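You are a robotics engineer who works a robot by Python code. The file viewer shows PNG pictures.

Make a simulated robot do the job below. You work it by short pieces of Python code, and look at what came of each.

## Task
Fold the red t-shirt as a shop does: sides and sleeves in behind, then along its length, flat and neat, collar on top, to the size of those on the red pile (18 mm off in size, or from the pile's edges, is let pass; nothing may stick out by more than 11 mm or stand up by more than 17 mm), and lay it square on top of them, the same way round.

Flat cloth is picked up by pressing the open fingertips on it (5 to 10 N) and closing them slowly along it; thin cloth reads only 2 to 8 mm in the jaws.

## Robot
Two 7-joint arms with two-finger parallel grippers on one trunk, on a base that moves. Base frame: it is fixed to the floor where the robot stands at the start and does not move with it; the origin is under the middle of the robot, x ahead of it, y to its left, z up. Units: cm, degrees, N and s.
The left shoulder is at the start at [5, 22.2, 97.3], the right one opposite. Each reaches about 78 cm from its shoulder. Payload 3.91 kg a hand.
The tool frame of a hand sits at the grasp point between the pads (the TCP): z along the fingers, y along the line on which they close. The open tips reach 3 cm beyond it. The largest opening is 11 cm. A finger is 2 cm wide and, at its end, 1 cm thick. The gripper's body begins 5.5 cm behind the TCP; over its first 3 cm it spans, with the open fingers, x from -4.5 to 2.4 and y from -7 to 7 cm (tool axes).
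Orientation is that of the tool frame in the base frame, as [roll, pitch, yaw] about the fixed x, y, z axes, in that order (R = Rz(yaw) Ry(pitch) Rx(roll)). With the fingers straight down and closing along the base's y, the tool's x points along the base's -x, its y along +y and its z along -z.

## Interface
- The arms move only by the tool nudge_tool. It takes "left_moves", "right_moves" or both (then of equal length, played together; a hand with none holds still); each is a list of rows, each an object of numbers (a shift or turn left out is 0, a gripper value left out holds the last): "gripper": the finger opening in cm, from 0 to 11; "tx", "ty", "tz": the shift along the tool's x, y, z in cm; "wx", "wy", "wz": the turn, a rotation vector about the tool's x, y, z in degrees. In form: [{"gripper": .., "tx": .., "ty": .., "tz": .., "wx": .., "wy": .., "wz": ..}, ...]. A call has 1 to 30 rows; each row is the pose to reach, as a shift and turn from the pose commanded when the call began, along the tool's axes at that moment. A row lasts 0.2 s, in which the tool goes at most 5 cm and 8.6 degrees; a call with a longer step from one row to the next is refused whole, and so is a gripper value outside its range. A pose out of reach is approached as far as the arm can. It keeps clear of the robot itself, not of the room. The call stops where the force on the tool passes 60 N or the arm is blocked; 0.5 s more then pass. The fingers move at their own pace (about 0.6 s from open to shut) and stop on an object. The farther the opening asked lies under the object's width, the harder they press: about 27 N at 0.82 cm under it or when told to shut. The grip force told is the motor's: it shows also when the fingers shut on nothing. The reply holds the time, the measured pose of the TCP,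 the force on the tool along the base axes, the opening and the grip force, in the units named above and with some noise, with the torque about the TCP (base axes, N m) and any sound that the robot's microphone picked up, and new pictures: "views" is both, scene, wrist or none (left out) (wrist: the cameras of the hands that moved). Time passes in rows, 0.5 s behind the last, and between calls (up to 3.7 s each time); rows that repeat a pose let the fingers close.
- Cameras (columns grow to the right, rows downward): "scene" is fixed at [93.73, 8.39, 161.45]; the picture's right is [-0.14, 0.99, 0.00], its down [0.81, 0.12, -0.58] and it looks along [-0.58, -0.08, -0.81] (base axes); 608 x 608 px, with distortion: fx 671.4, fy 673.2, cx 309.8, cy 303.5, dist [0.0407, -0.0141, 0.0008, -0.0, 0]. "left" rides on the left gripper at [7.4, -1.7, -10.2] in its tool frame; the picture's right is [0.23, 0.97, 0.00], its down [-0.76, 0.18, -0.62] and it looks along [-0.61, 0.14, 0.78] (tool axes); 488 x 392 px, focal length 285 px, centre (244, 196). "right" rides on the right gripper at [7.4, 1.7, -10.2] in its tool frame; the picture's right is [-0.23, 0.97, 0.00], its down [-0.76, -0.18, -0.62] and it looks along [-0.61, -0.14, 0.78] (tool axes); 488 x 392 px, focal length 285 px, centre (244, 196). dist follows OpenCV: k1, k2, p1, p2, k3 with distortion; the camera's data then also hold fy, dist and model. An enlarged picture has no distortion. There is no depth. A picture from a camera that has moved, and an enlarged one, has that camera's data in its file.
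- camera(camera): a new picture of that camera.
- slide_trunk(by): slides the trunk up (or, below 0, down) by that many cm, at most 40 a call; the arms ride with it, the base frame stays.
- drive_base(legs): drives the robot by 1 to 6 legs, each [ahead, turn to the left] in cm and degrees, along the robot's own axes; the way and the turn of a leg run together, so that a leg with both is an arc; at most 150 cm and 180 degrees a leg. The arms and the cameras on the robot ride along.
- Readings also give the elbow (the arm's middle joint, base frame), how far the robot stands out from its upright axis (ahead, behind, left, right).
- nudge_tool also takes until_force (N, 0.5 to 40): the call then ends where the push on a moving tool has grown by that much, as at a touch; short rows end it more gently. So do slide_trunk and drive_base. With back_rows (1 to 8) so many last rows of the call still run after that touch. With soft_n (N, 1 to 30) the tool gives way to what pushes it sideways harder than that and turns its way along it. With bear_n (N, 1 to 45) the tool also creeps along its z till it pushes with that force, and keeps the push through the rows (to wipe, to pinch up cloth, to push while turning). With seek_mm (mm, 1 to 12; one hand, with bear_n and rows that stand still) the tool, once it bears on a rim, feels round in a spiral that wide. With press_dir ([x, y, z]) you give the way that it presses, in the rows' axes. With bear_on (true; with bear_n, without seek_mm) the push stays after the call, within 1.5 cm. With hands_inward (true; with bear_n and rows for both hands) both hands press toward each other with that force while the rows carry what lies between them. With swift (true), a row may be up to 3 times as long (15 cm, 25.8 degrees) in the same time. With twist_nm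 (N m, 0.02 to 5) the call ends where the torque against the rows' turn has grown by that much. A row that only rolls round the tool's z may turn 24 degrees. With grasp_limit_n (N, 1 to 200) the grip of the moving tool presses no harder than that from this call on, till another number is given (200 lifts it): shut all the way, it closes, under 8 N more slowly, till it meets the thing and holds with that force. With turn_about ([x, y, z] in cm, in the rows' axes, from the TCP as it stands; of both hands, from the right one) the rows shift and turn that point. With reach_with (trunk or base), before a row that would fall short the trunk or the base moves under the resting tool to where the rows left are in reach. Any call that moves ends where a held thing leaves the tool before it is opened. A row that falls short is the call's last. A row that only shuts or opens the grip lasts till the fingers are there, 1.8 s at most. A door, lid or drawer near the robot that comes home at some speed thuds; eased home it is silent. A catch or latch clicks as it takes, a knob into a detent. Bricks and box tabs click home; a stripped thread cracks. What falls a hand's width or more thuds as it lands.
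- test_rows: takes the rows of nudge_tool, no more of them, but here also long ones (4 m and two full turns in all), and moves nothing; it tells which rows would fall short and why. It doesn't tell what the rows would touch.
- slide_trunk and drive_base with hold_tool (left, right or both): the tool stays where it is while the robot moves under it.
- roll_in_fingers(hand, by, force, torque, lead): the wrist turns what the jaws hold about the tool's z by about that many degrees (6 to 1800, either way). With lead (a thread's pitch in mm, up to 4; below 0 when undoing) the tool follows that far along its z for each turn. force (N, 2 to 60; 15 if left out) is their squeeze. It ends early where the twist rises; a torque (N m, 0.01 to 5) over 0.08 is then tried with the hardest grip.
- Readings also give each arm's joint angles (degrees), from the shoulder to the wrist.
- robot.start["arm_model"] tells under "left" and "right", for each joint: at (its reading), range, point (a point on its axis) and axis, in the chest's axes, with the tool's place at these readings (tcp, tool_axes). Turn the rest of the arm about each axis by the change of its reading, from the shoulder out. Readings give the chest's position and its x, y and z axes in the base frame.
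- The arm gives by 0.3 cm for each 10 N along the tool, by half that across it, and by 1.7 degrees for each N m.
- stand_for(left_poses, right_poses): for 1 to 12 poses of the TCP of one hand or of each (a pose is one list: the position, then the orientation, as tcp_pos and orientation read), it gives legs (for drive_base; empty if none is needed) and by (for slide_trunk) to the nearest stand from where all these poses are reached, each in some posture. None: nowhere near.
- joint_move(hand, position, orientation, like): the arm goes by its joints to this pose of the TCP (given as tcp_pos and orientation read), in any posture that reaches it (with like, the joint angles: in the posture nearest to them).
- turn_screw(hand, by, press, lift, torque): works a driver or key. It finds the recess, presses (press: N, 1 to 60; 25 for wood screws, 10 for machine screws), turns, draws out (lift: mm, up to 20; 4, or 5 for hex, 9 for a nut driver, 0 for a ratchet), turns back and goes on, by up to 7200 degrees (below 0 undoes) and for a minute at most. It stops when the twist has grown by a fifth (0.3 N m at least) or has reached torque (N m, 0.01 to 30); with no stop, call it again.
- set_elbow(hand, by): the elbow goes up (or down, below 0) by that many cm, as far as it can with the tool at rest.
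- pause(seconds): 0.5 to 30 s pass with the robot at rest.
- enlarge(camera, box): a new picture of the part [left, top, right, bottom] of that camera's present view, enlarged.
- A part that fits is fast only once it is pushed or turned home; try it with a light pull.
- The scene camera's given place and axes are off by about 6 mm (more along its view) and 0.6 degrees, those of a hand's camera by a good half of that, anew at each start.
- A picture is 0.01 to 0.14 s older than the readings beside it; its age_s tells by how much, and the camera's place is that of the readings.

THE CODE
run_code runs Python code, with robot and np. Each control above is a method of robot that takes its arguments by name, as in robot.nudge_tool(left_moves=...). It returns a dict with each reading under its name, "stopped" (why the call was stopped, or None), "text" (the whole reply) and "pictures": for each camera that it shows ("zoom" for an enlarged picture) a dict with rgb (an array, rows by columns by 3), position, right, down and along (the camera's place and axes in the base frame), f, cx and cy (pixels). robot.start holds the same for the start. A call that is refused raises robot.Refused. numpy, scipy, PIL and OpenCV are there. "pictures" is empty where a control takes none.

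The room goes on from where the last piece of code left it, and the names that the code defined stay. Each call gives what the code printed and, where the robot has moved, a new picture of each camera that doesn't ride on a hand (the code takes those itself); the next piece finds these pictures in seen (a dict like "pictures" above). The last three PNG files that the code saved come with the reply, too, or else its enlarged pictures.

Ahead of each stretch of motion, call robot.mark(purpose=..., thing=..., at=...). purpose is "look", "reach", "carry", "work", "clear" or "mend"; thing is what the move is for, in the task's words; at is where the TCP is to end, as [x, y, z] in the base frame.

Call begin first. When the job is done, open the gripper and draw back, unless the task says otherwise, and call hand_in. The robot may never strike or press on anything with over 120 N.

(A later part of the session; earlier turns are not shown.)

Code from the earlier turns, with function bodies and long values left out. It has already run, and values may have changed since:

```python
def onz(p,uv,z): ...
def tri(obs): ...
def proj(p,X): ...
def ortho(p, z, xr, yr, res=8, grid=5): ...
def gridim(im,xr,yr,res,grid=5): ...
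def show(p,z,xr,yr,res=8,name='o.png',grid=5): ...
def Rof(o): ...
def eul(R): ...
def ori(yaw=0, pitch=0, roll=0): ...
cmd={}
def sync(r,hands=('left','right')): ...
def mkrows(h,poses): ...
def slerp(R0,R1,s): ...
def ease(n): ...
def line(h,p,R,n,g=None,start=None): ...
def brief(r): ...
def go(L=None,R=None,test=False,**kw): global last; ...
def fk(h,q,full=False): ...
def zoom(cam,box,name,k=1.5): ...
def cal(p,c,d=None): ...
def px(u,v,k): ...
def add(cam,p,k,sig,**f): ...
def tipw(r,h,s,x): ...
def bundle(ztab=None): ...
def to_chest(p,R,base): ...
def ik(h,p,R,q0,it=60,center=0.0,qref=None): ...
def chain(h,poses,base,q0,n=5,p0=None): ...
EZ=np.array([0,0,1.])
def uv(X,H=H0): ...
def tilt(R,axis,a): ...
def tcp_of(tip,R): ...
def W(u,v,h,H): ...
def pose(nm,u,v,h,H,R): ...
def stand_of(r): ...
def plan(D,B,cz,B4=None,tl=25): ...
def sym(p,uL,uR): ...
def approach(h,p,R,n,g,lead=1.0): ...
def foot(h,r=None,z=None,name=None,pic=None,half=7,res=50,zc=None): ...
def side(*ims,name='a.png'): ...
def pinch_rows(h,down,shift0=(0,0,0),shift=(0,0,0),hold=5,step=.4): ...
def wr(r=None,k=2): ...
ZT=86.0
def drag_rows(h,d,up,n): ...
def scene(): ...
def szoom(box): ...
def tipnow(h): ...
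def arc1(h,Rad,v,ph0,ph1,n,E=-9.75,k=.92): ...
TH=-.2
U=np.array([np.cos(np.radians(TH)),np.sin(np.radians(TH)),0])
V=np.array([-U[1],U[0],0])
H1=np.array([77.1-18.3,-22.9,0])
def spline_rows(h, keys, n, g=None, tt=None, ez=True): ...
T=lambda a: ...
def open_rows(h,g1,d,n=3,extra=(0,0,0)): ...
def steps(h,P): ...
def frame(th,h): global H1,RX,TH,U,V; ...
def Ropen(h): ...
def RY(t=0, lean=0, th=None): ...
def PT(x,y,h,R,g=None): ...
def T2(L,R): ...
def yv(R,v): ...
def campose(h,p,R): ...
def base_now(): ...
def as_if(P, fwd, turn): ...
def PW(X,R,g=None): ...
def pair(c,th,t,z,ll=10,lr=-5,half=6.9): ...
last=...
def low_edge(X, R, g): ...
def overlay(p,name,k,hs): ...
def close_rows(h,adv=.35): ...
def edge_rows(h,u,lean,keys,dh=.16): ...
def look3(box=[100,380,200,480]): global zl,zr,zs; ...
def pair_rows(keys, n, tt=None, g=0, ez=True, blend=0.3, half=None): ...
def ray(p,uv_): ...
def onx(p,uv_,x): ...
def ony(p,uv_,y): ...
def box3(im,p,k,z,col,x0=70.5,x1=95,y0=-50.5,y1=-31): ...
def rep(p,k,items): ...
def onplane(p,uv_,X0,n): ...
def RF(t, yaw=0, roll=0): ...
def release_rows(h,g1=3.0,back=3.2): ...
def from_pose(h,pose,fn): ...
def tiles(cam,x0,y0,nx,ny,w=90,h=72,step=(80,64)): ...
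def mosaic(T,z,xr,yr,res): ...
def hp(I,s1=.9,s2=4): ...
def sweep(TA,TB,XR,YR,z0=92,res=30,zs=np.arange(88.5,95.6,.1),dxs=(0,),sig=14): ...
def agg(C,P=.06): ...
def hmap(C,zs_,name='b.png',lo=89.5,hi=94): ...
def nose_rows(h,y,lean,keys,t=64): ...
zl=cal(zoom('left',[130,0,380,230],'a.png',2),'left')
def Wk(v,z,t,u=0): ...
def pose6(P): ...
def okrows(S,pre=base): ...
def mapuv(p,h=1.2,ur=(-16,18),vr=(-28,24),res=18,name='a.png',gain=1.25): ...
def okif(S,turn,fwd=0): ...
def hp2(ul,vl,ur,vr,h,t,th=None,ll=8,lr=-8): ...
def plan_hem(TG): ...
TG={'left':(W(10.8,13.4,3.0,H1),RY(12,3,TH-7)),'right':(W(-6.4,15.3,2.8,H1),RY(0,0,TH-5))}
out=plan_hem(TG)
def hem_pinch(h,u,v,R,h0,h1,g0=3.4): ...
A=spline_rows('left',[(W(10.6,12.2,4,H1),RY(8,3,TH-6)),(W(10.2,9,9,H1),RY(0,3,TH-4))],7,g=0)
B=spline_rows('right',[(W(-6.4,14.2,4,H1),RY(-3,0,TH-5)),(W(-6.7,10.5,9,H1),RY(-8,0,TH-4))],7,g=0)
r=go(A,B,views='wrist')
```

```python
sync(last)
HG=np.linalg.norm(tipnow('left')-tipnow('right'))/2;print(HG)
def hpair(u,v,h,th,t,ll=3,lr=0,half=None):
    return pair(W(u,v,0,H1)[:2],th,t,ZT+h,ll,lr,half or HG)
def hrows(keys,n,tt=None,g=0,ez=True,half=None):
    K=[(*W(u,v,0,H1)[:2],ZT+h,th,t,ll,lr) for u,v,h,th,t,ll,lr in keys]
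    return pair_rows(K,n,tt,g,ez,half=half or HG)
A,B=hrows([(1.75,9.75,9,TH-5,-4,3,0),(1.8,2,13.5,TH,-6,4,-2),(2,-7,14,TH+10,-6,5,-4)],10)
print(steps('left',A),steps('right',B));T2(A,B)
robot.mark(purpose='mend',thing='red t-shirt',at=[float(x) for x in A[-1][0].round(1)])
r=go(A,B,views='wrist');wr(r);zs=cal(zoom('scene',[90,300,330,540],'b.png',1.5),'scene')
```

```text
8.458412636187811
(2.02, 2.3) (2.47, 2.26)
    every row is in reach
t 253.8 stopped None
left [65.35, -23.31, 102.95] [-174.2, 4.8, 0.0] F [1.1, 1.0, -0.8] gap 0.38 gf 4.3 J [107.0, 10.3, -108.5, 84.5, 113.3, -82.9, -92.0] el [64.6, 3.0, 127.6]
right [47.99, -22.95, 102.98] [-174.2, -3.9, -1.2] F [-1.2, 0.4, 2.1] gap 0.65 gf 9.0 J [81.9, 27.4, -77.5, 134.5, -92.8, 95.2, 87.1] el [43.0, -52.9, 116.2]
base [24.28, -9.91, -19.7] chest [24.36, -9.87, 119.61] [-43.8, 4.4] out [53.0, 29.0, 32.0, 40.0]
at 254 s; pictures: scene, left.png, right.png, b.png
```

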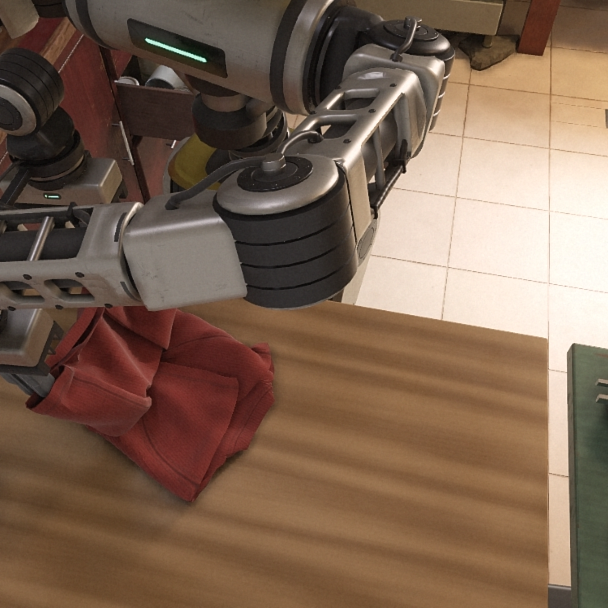

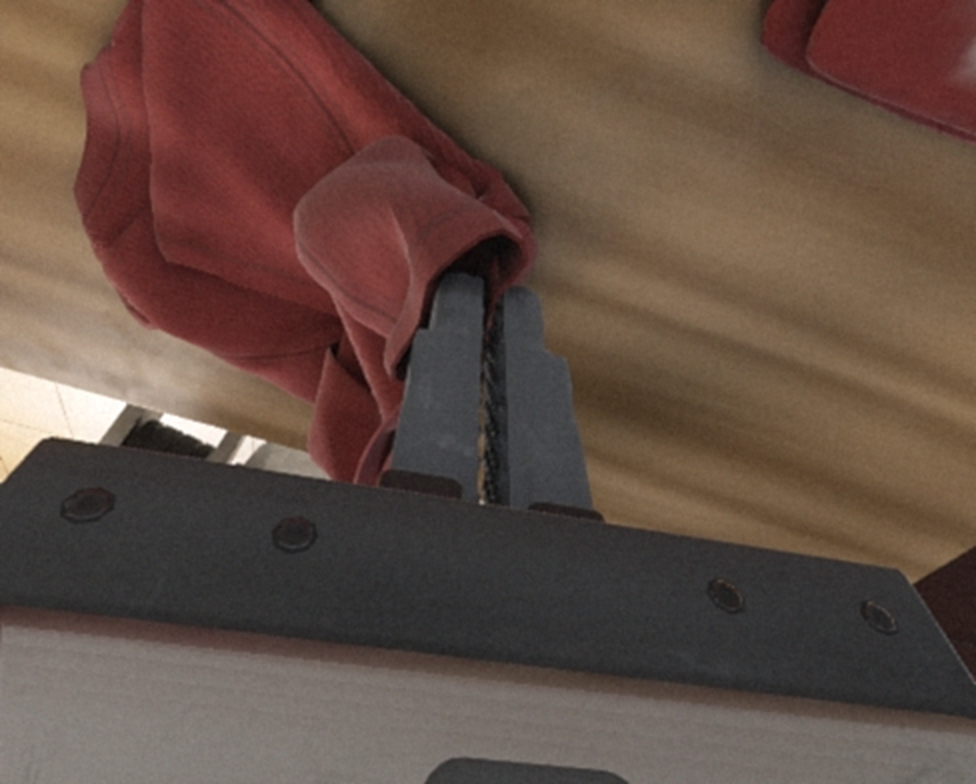

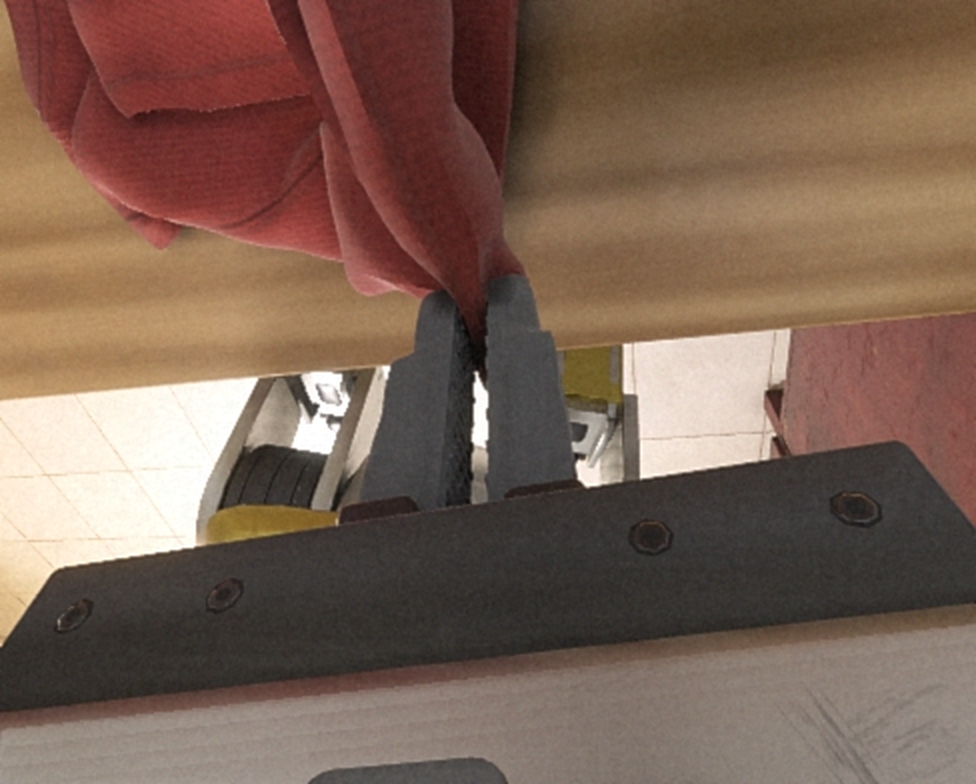

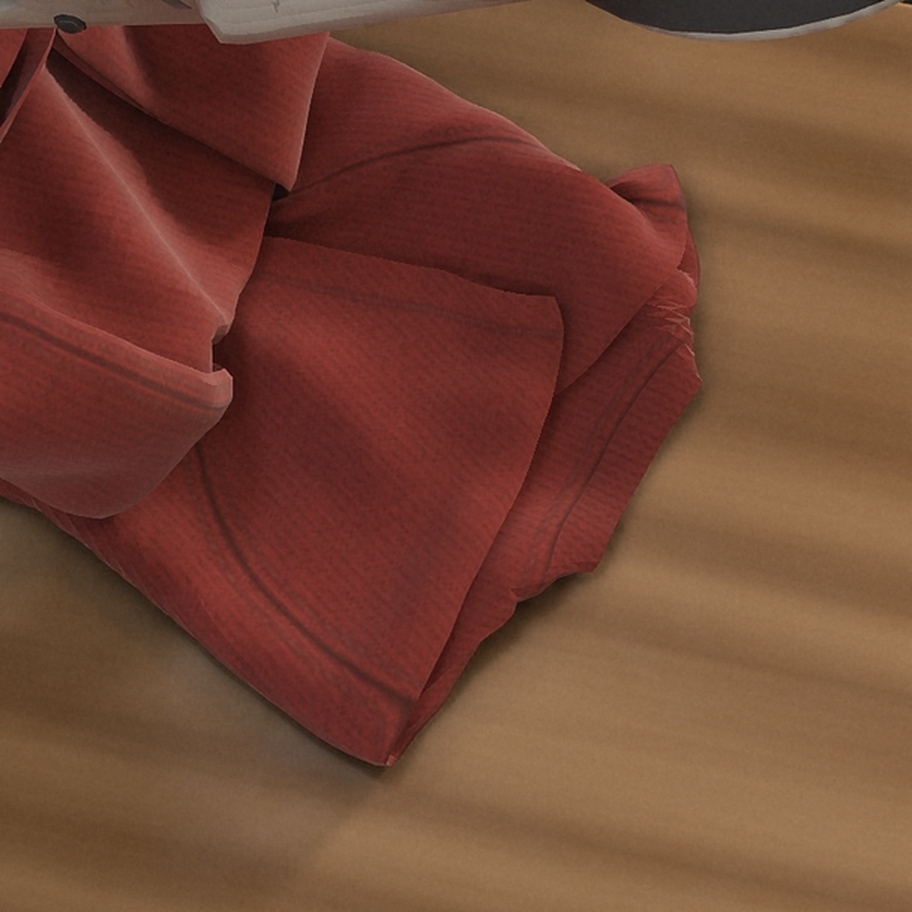

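```python
S=[hpair(-1,-26,9,TH-6,-12,5,-4),hpair(.8,-30.3,1.8,TH,-15,5,-4)]
print(okif(S,-25),okif(S,-28))
robot.mark(purpose='mend',thing='red t-shirt',at=[55.5,-39.2,103.0])
r=robot.drive_base(legs=[[0,-26]]);last=r;sync(r);brief(r)
print(uv(tipnow('left'),H1),uv(tipnow('right'),H1))
```

```text
ok ok
t 256.5 stopped stopped in leg 1: the robot was blocked (the scanner: something stands in the base's way); the commanded pose is now the measured one
left [64.33, -26.09, 102.94] [-174.3, 4.8, -4.0] F [1.1, 0.9, -0.9] gap 0.38 gf 4.0 J [107.0, 10.4, -108.5, 84.5, 113.2, -82.8, -92.0] el [65.4, 0.2, 127.6]
right [47.03, -24.56, 102.98] [-174.3, -3.9, -5.2] F [-1.0, 0.1, 2.0] gap 0.65 gf 8.9 J [81.9, 27.4, -77.6, 134.5, -92.7, 95.3, 87.2] el [40.0, -54.1, 116.2]
base [24.24, -9.73, -23.9] chest [24.36, -9.87, 119.61] [-43.8, 4.4] out [53.0, 29.0, 32.0, 40.0]
[ 9.84995787 -8.4942244 ] [ -6.9769198  -10.15359246]
at 257 s; pictures: scene
```

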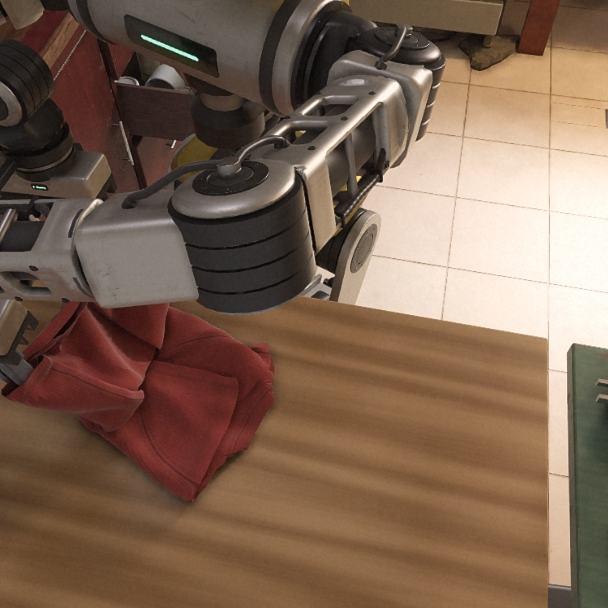

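```python
sync(last)
for tl_ in (10,15,20,25):
    A=spline_rows('left',[(W(9.6,-18,12,H1),RY(tl_*.3,4,TH+3)),(W(9.3,-26,7,H1),RY(tl_*.8,3,TH)),(W(9.2,-30.3,1.8,H1),RY(tl_,2,TH))],13,g=0)
    B=spline_rows('right',[(W(-7.2,-18.5,12,H1),RY(-10,-3,TH+3)),(W(-7.5,-26,7,H1),RY(-16,-2,TH)),(W(-7.6,-30.3,1.8,H1),RY(-22,-1,TH))],13,g=0)
    t=robot.test_rows(left_moves=mkrows('left',A),right_moves=mkrows('right',B))['text'];print(tl_,t[:230],steps('left',A),steps('right',B))
    if 'every row' in t: break
if 'every row' in t:
    robot.mark(purpose='mend',thing='red t-shirt',at=[float(x) for x in A[-1][0].round(1)])
    r=go(A,B,views='wrist');wr(r);zs=cal(zoom('scene',[0,250,300,550],'b.png',1.5),'scene')
```

```text
10 left hand would fall short: row 12, 13 (row 12: joint 2 at its end (1 is at the shoulder); short by 0.7 cm and 0.0 degrees; no clear posture reaches the last pose from here; it does with the base 10.0 cm ahead and 0.0 to the left; (2.91, 2.19) (2.93, 2.12)
15 every row is in reach (2.88, 2.76) (2.93, 2.12)
t 259.6 stopped None
left [59.59, -46.28, 90.67] [165.0, 1.6, -11.2] F [1.3, 2.6, -2.2] gap 0.38 gf 4.7 J [83.3, -21.1, -107.2, 41.6, 102.9, -61.6, -106.6] el [57.4, -13.8, 116.0]
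right [42.63, -45.1, 90.54] [-158.0, -0.8, -11.3] F [-1.0, 0.5, 2.2] gap 0.65 gf 9.0 J [55.8, 78.2, -77.7, 123.8, -88.2, 64.2, 27.7] el [14.7, -61.3, 115.6]
base [24.24, -9.73, -23.9] chest [24.35, -9.85, 119.68] [-43.8, 4.4] out [56.0, 29.0, 29.0, 57.0]
at 261 s; pictures: scene, left.png, right.png, b.png
```

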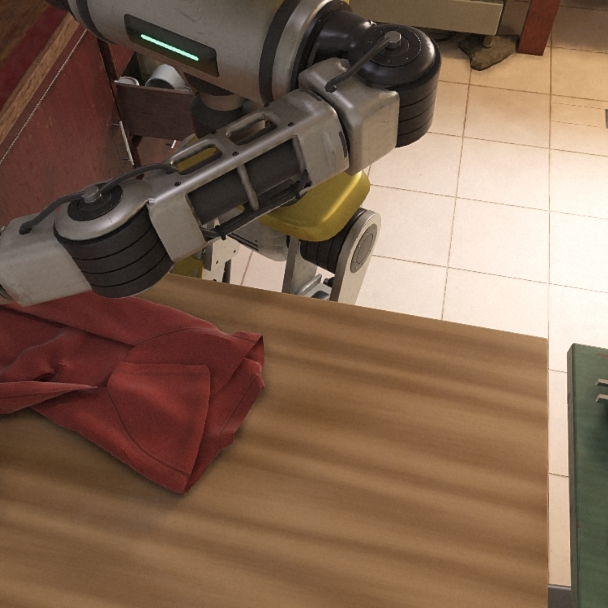

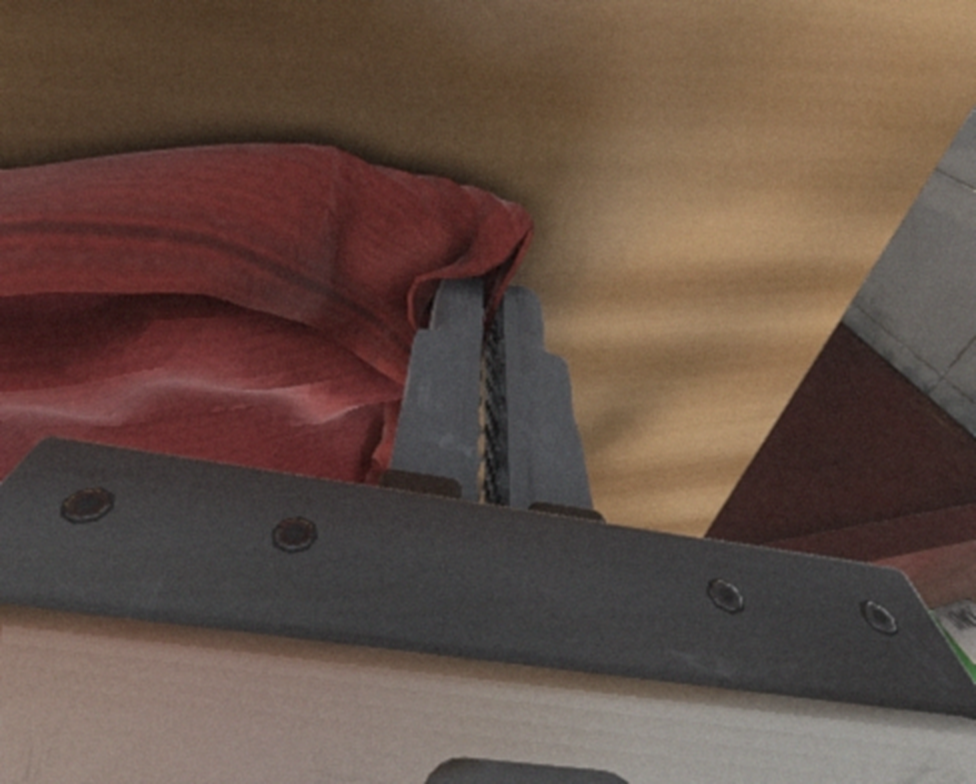

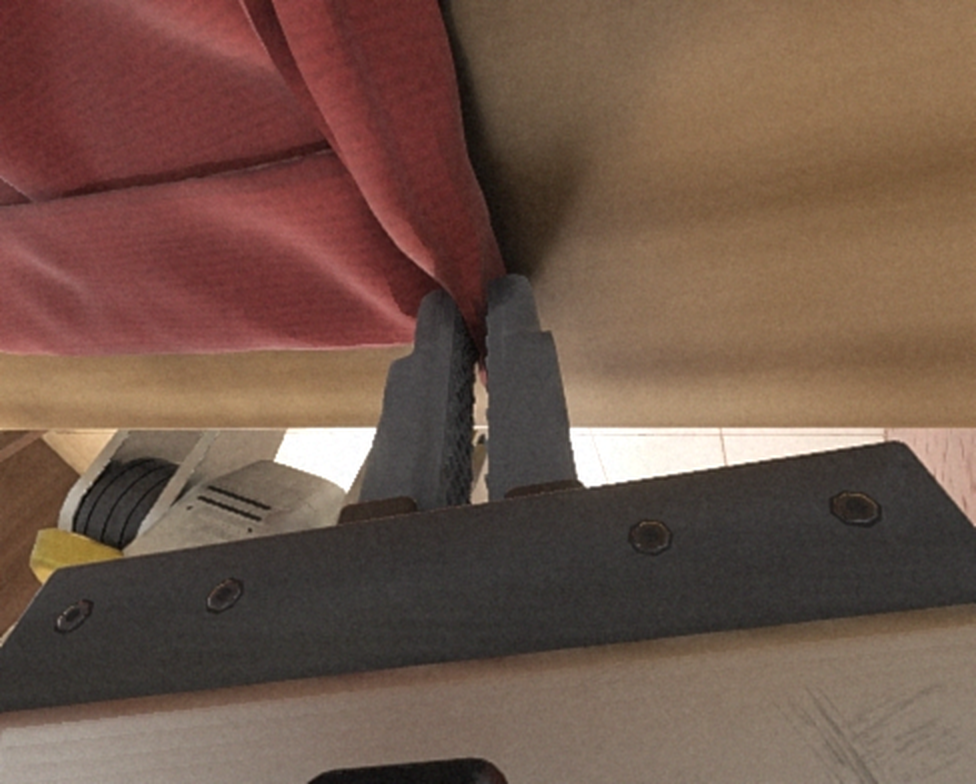

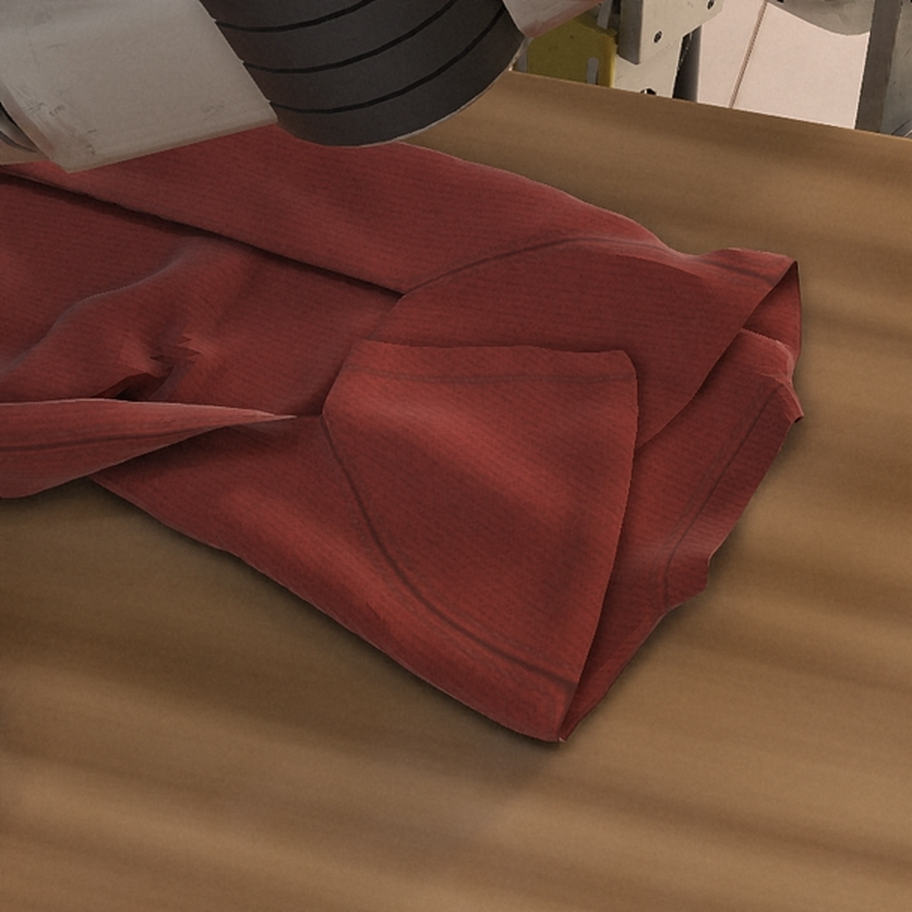

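```python
mapuv(zs,.8,(-16,20),(-22,18),24);
```

```text
at 261 s; pictures: a.png
```

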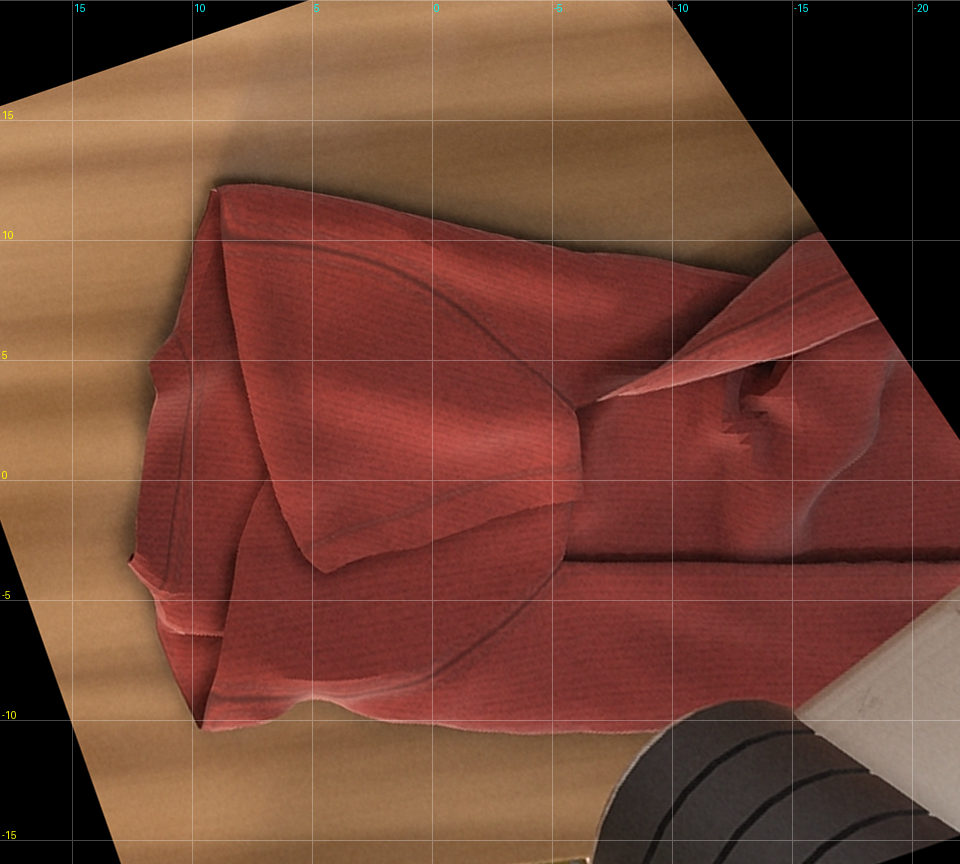

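```python
def RU(t=0,lean=0,th=None,side=1):
    # jaws close across the strip; t>0: fingers point away from the robot; lean>0: wrist toward the collar; side=1: camera on the collar side
    th=TH if th is None else th;u=np.array([np.cos(np.radians(th)),np.sin(np.radians(th)),0]);v=np.cross(EZ,u)
    return tilt(tilt(ori(-90*side+th),u,-lean),v,-t)
print(RU(20,10).as_matrix().round(2))
sync(last)
p,R=cmd['left'];A=[(p,R,1.6),(p+EZ*.6,R,3.0)]
R1=RU(4,0,TH+14)
B=from_pose('left',A[-1],lambda:spline_rows('left',[(W(9,-30,6.5,H1),slerp(R,R1,.08)),(W(5,-15,10.5,H1),slerp(R,R1,.5)),(W(-1.5,1,7,H1),slerp(R,R1,.93)),(W(-2.5,2.9,3.4,H1),R1)],20,g=3.0,tt=[.15,.5,.85,1]))
A=A+B;print(steps('left',A))
S=[PW(W(-2.5,2.9,.7,H1),R1),PW(W(5,4,14,H1),RU(10,0,TH+5)),PW([78,-11,100],RU(20,0,-15)),PW([87.4,-11,88],RU(28,0,-25))]
T2(A[1::2]+S,None)
robot.mark(purpose='mend',thing='red t-shirt',at=[float(x) for x in A[-1][0].round(1)])
r=go(A,None)
zl=cal(zoom('left',[100,10,400,240],'a.png',2),'left');overlay(zl,'a.png',2,['left']);zs=cal(zoom('scene',[90,280,310,500],'b.png',1.5),'scene');overlay(zs,'b.png',1.5,['left'])
```

```text
[[ 0.24  0.92  0.3 ]
 [ 0.96 -0.17 -0.23]
 [-0.16  0.34 -0.93]]
(3.62, 9.34)
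    every row is in reach
Traceback (most recent call last):
  File "code121", line 14, in <module>
    r=go(A,None)
  File "code4", line 40, in go
    r=robot.nudge_tool(**a,**kw);last=r
Refused: row 11 steps farther than a row can; nothing moved
at 263 s; pictures: scene
```

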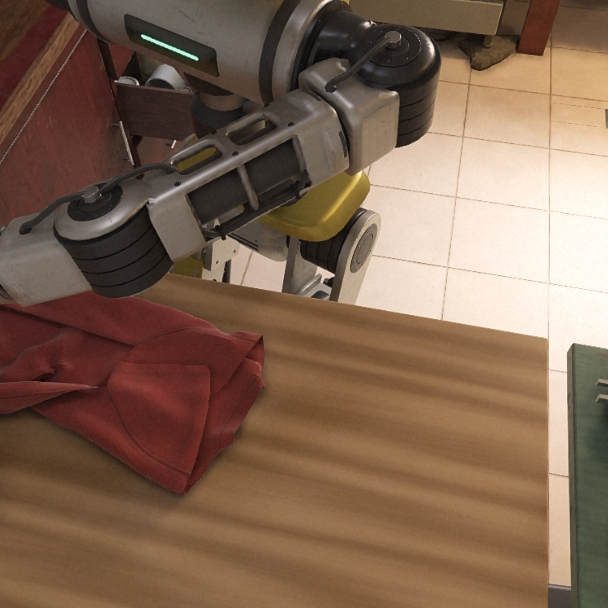

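```python
p,R=cmd['left'];A=[(p,R,1.6),(p+EZ*.6,R,3.0)]
B=from_pose('left',A[-1],lambda:spline_rows('left',[(W(9,-30,6.5,H1),slerp(R,R1,.1)),(W(5,-15,10.5,H1),slerp(R,R1,.5)),(W(-1.5,1,7,H1),slerp(R,R1,.9)),(W(-2.5,2.9,3.4,H1),R1)],21,g=3.0,tt=[.15,.5,.85,1]))
A=A+B;print(steps('left',A))
robot.mark(purpose='mend',thing='red t-shirt',at=[float(x) for x in A[-1][0].round(1)])
r=go(A,None)
zl=cal(zoom('left',[100,10,400,240],'a.png',2),'left');overlay(zl,'a.png',2,['left']);zs=cal(zoom('scene',[90,280,310,500],'b.png',1.5),'scene');overlay(zs,'b.png',1.5,['left'])
```

```text
(3.47, 7.8)
t 268.5 stopped None
left [53.91, -12.35, 92.49] [176.1, -0.1, 93.2] F [0.6, 3.1, -0.5] gap 2.97 gf 0.0 J [111.9, 20.8, -130.5, 133.3, 80.2, -55.7, 46.2] el [66.1, 6.0, 129.0]
right [42.64, -45.1, 90.58] [-158.1, -0.8, -11.4] F [-2.3, 0.8, 1.0] gap 0.65 gf 8.9 J [55.9, 78.3, -77.7, 123.9, -88.2, 64.3, 27.9] el [14.7, -61.3, 115.5]
base [24.24, -9.73, -23.9] chest [24.35, -9.87, 119.67] [-43.8, 4.4] out [42.0, 29.0, 38.0, 57.0]
at 269 s; pictures: scene, a.png, b.png
```

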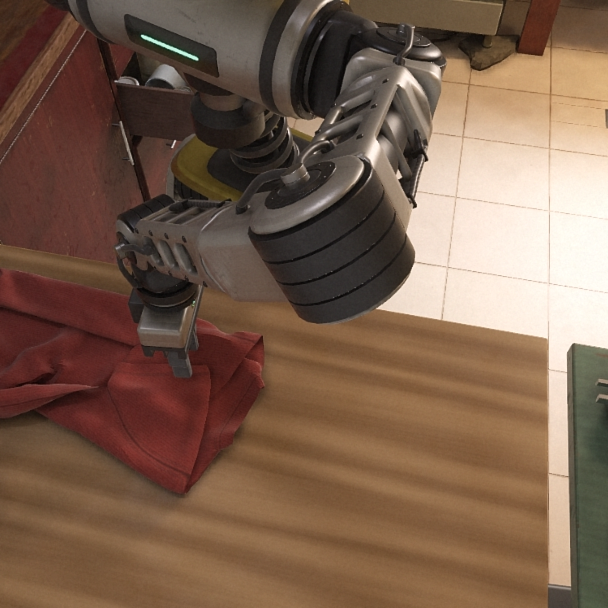

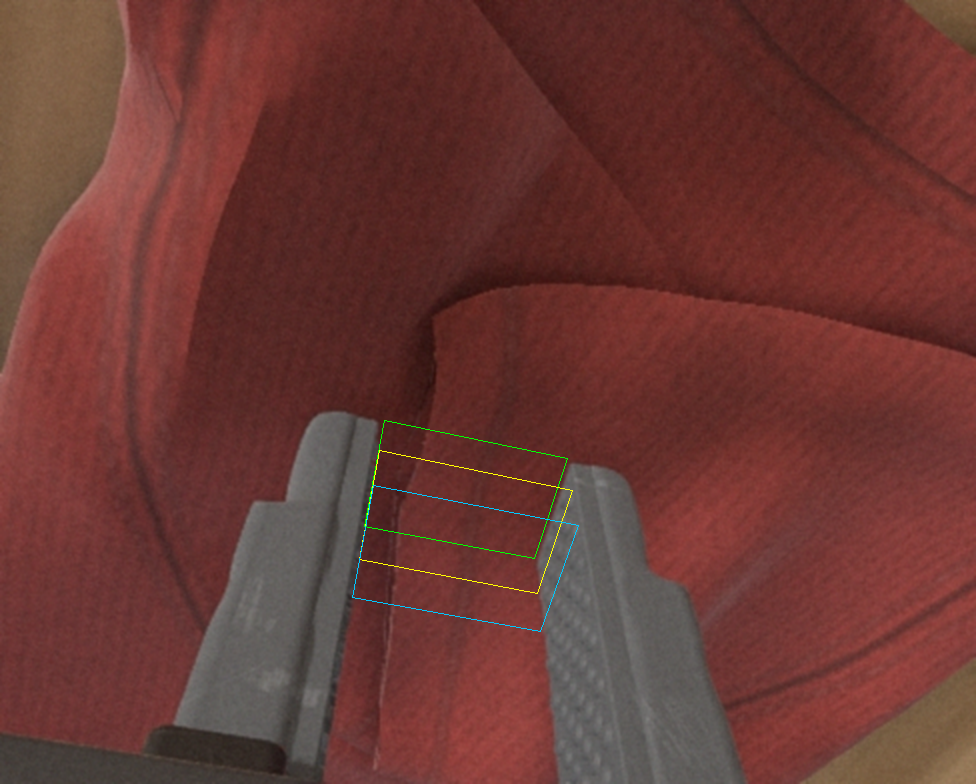

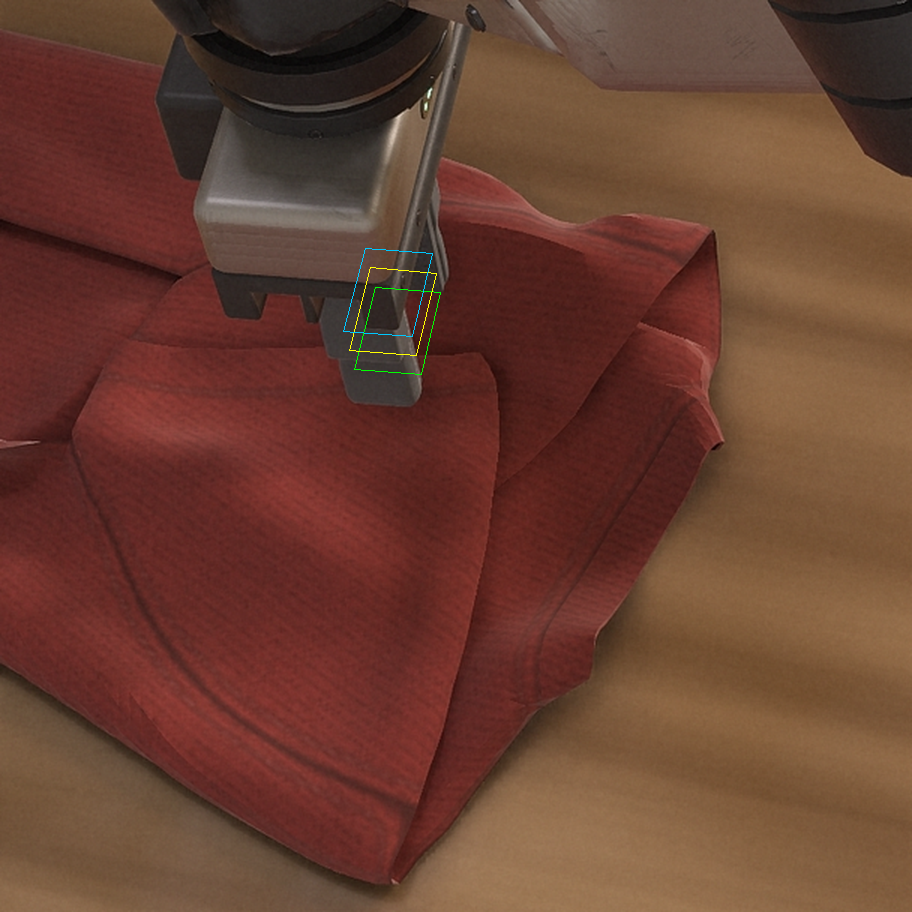

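```python
def T3(obs):
    X,e=tri(obs);return np.r_[uv(X,H1),X[2]-ZT].round(2),e
print('cuff tip',T3([(zl,px(433,317,2)),(zs,px(484,353,1.5))]))
print('cross',T3([(zl,px(690,293,2)),(zs,px(497,483,1.5))]))
for hh in (1,1.5,2): print(hh,[uv(onz(zl,px(*q,2),ZT+hh),H1).round(1) for q in [(433,317),(428,420),(397,500),(380,720)]],[uv(onz(zs,px(*q,1.5),ZT+hh),H1).round(1) for q in [(484,353),(430,354),(330,348),(200,345)]])
```

```text
cuff tip (array([-3.72,  4.68,  1.21]), [0.13, 0.13])
cross (array([0.13, 6.82, 0.98]), [0.08, 0.08])
1 [array([-3.7,  4.5]), array([-2.9,  2.7]), array([-2.8,  0.9]), array([-0.6, -4.9])] [array([-3.8,  4.7]), array([-3.2,  3.2]), array([-2.4,  0.2]), array([-1.2, -3.6])]
1.5 [array([-3.8,  4.6]), array([-3.1,  2.9]), array([-2.9,  1.2]), array([-0.8, -4.4])] [array([-3.6,  4.9]), array([-3. ,  3.4]), array([-2.2,  0.4]), array([-1. , -3.4])]
2 [array([-3.9,  4.8]), array([-3.2,  3.1]), array([-3. ,  1.4]), array([-1. , -3.9])] [array([-3.3,  5.1]), array([-2.8,  3.6]), array([-2. ,  0.6]), array([-0.8, -3.1])]
at 269 s; pictures: none, as the robot has not moved
```

```python
sync(last,['left'])
def edge_pinch(h,X,R,h0,h1,shift,g0=3.0,pre=(2.0,1.25)):
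    X=np.array(X,float);out=[]
    for hh in list(pre)+[h0]: out.append(PW([X[0],X[1],ZT+max(hh,h0)],R,g0))
    n=int(np.ceil((g0-1.0)/.45));gs=list(np.linspace(g0,1.0,n+1)[1:])+[0,0,0]
    for i,g in enumerate(gs):
        s=min(1,(i+1)/(n+1));Y=X+np.array(shift)*s;out.append(PW([Y[0],Y[1],ZT+h0+(h1-h0)*s],R,g))
    return out
R1=RU(3,0,TH+14)
A=edge_pinch('left',W(-2.25,3.0,0,H1),R1,.72,.58,U*.55+V*.13)
robot.mark(purpose='mend',thing='red t-shirt',at=[float(x) for x in A[-1][0].round(1)])
r=go(A,None)
zl=cal(zoom('left',[100,10,400,240],'a.png',2),'left');overlay(zl,'a.png',2,['left']);zs=cal(zoom('scene',[90,280,310,500],'b.png',1.5),'scene')
```

```text
t 276.4 stopped None
left [54.75, -12.18, 89.6] [177.0, 0.1, 93.1] F [-1.0, 0.0, 1.4] gap 0.41 gf 9.1 J [103.5, 24.4, -129.5, 130.1, 74.3, -58.4, 43.7] el [67.2, 7.4, 124.9]
right [42.63, -45.08, 90.58] [-158.0, -0.8, -11.4] F [-1.4, 1.4, 1.0] gap 0.65 gf 9.4 J [55.9, 78.3, -77.6, 124.0, -88.2, 64.3, 27.9] el [14.7, -61.3, 115.5]
base [24.24, -9.73, -23.9] chest [24.34, -9.86, 119.64] [-43.8, 4.4] out [42.0, 29.0, 40.0, 57.0]
at 276 s; pictures: scene, a.png, b.png
```

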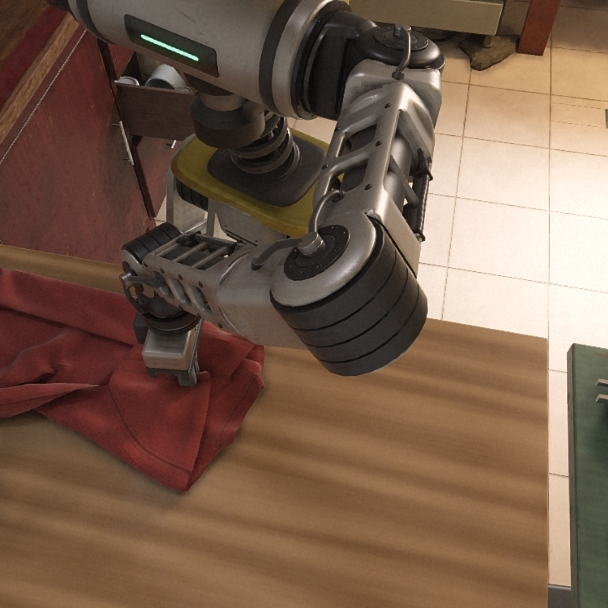

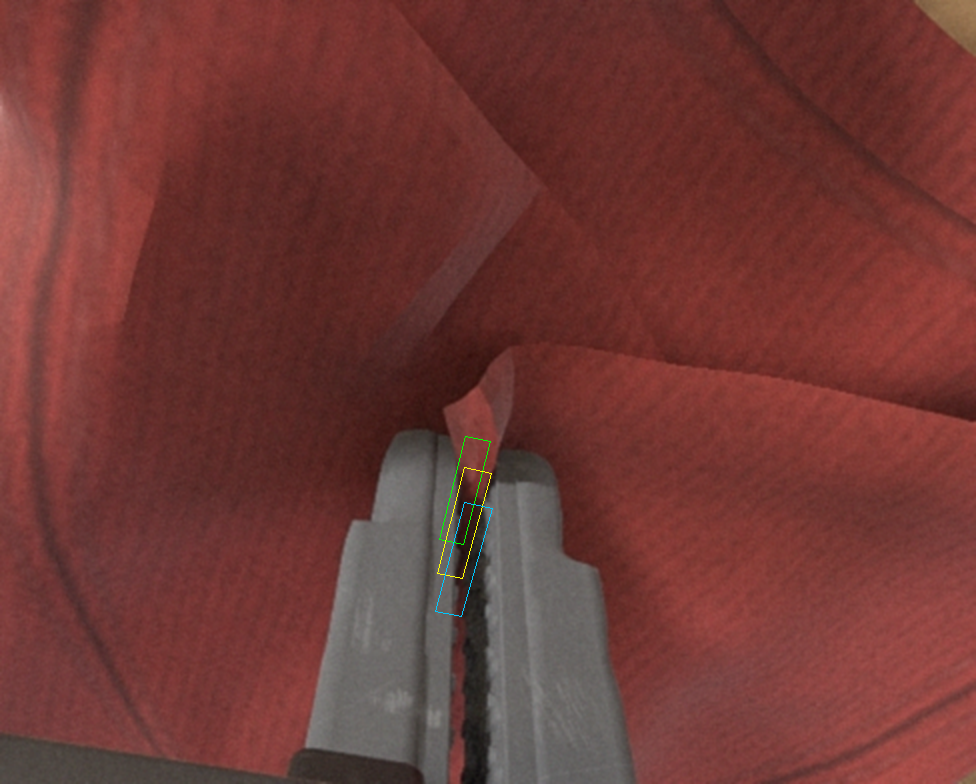

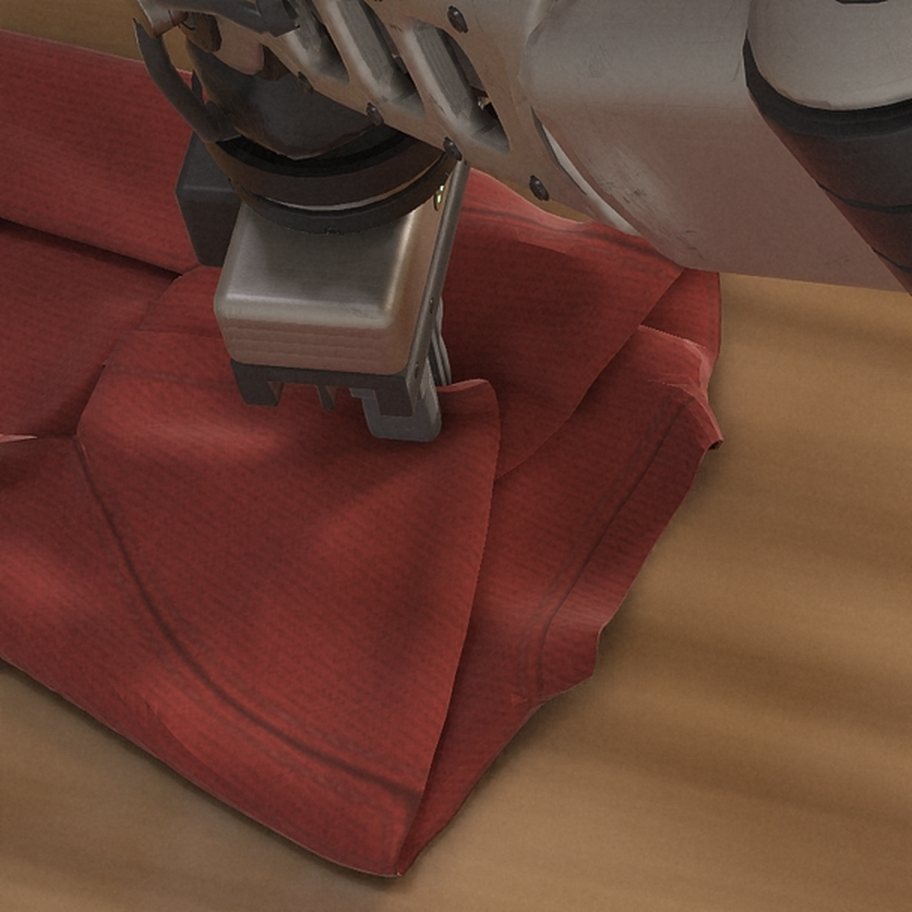

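```python
sync(last)
A=spline_rows('left',[(W(1.5,4,8.5,H1),RU(0,0,TH+10)),(W(10,6,17,H1),RU(0,0,TH-5)),(W(19.5,8.5,15,H1),RU(10,0,TH-20)),(W(26.3,9.8,6.5,H1),RU(18,0,TH-28)),(W(29.1,10,2,H1),RU(22,0,TH-32))],24,g=0,tt=[.17,.42,.65,.87,1])
t0=tipnow('right');R=cmd['right'][1];t1=np.array([43.9,-36.2,87.5]);R2=RY(-22,-1,-15)
B=spline_rows('right',[(t0,R),(t0+(t1-t0)*.3,slerp(R,R2,.3)),(t1,R2)],24,g=0,tt=[.35,.65,1])
print(steps('left',A),steps('right',B))
t=robot.test_rows(left_moves=mkrows('left',A),right_moves=mkrows('right',B))['text'];print(t)
if 'every row' in t:
    robot.mark(purpose='mend',thing='red t-shirt',at=[float(x) for x in A[-1][0].round(1)])
    r=go(A,B,views='wrist');wr(r);zs=cal(zoom('scene',[0,270,338,608],'b.png',1.5),'scene')
```

```text
(2.7, 4.73) (0.68, 0.34)
every row is in reach
t 281.7 stopped None
left [85.61, -10.33, 90.61] [158.2, 0.0, 47.8] F [-1.2, -0.1, -1.3] gap 0.4 gf 8.7 J [95.2, 42.6, -120.5, 84.0, 86.6, -43.6, -63.4] el [66.6, 16.5, 120.8]
right [43.49, -37.21, 90.32] [-158.0, -1.2, -15.0] F [0.1, 0.1, 0.5] gap 0.65 gf 9.1 J [55.8, 69.0, -80.8, 133.0, -102.0, 63.1, 51.9] el [18.7, -61.2, 112.9]
base [24.24, -9.73, -23.9] chest [24.35, -9.86, 119.69] [-43.8, 4.4] out [60.0, 29.0, 48.0, 55.0]
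at 282 s; pictures: scene, left.png, right.png, b.png
```

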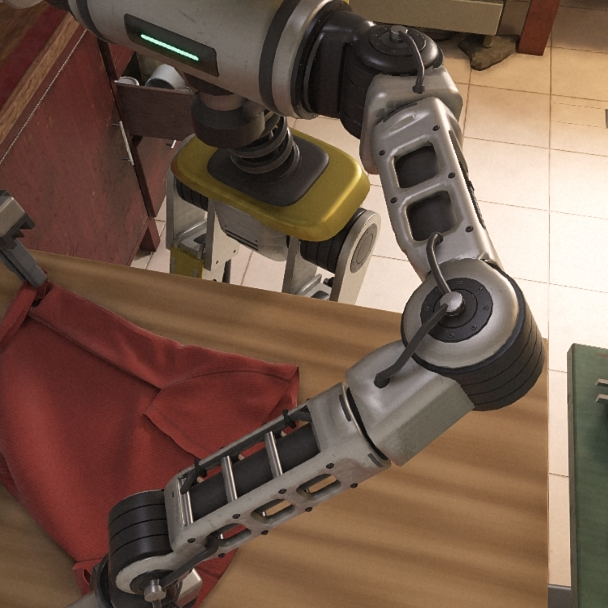

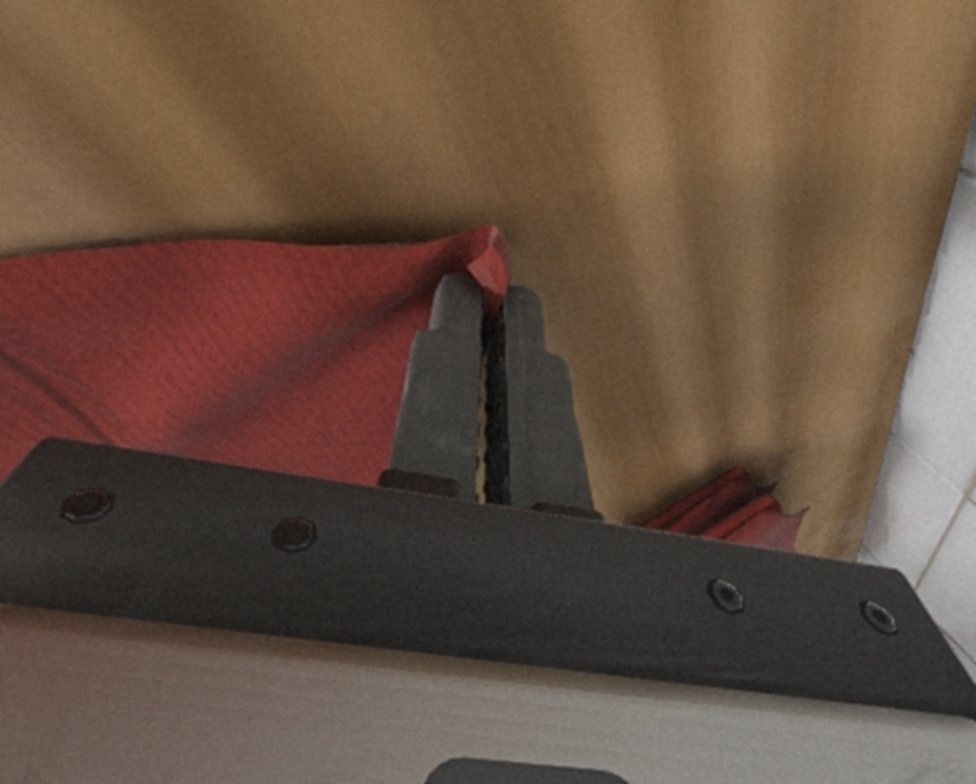

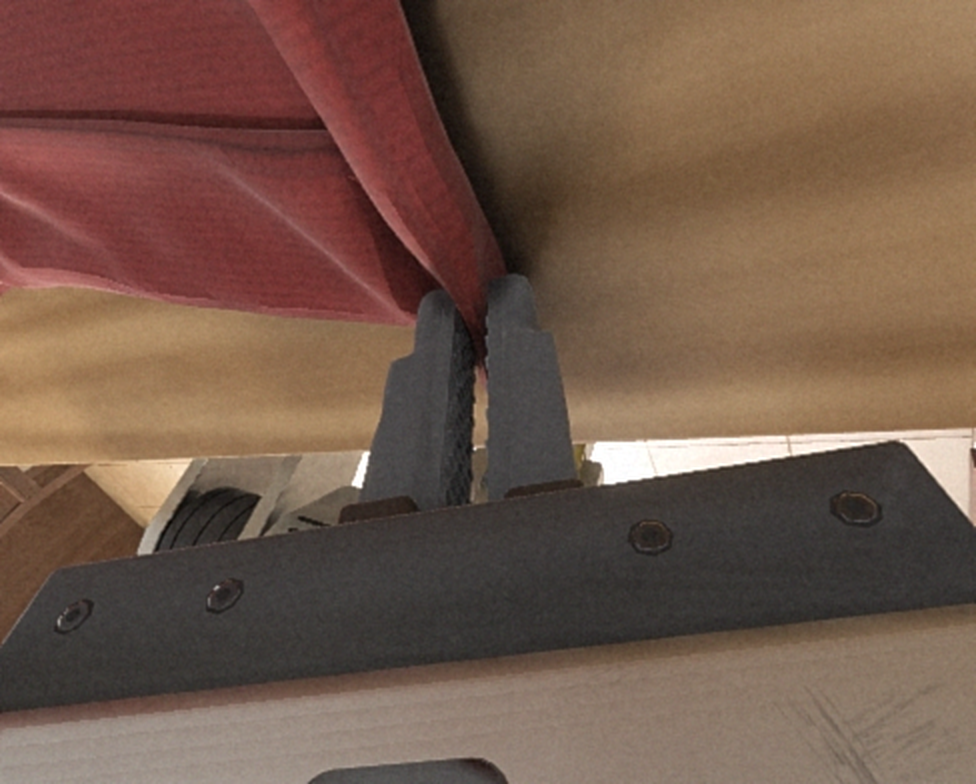

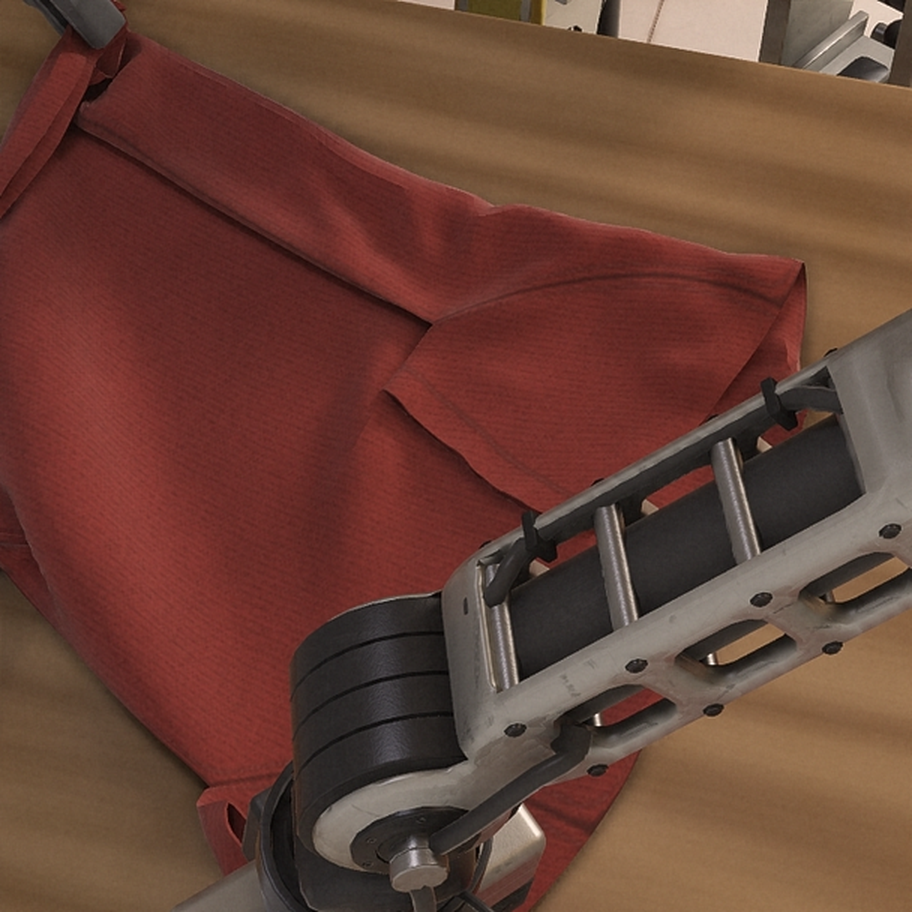

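```python
frame(-15,(64-25*np.sin(np.radians(15)),7-25*np.cos(np.radians(15))));print(H1,uv(tipnow('right'),H1),uv(tipnow('left'),H1))
sync(last)
p,R=cmd['right'];A=[(p-V*.3,R,1.6),(p-V*.9-EZ*.1,R,2.6),(p-V*2.2-EZ*.1,R,2.6),(p-V*3.6+EZ*.3,R,2.6)]
R1=RY(-8,-32,TH)
B=from_pose('right',A[-1],lambda:spline_rows('right',[(W(-8,-27,7,H1),slerp(R,R1,.2)),(W(-1,-14,19,H1),slerp(R,R1,.7)),(W(4,-1,24,H1),R1)],14,g=3.0,tt=[.22,.62,1]))
A=A+B;print(steps('right',A))
t=robot.test_rows(right_moves=mkrows('right',A))['text'];print(t)
if 'every row' in t:
    robot.mark(purpose='mend',thing='red t-shirt',at=[float(x) for x in A[-1][0].round(1)])
    r=go(None,A,views='wrist');wr(r);PR5=cal(r['pictures']['right'],'right');mapuv(PR5,.6,(-18,30),(-32,30),15,'a.png')
```

```text
[ 57.52952387 -17.14814566   0.        ] [ -8.23412636 -21.9302585 ] [26.39020393 13.25325625]
(5.29, 4.17)
every row is in reach
Traceback (most recent call last):
  File "code126", line 10, in <module>
    r=go(None,A,views='wrist');wr(r);PR5=cal(r['pictures']['right'],'right');mapuv(PR5,.6,(-18,30),(-32,30),15,'a.png')
  File "code4", line 40, in go
    r=robot.nudge_tool(**a,**kw);last=r
Refused: row 11 steps farther than a row can; nothing moved
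at 282 s; pictures: scene
```

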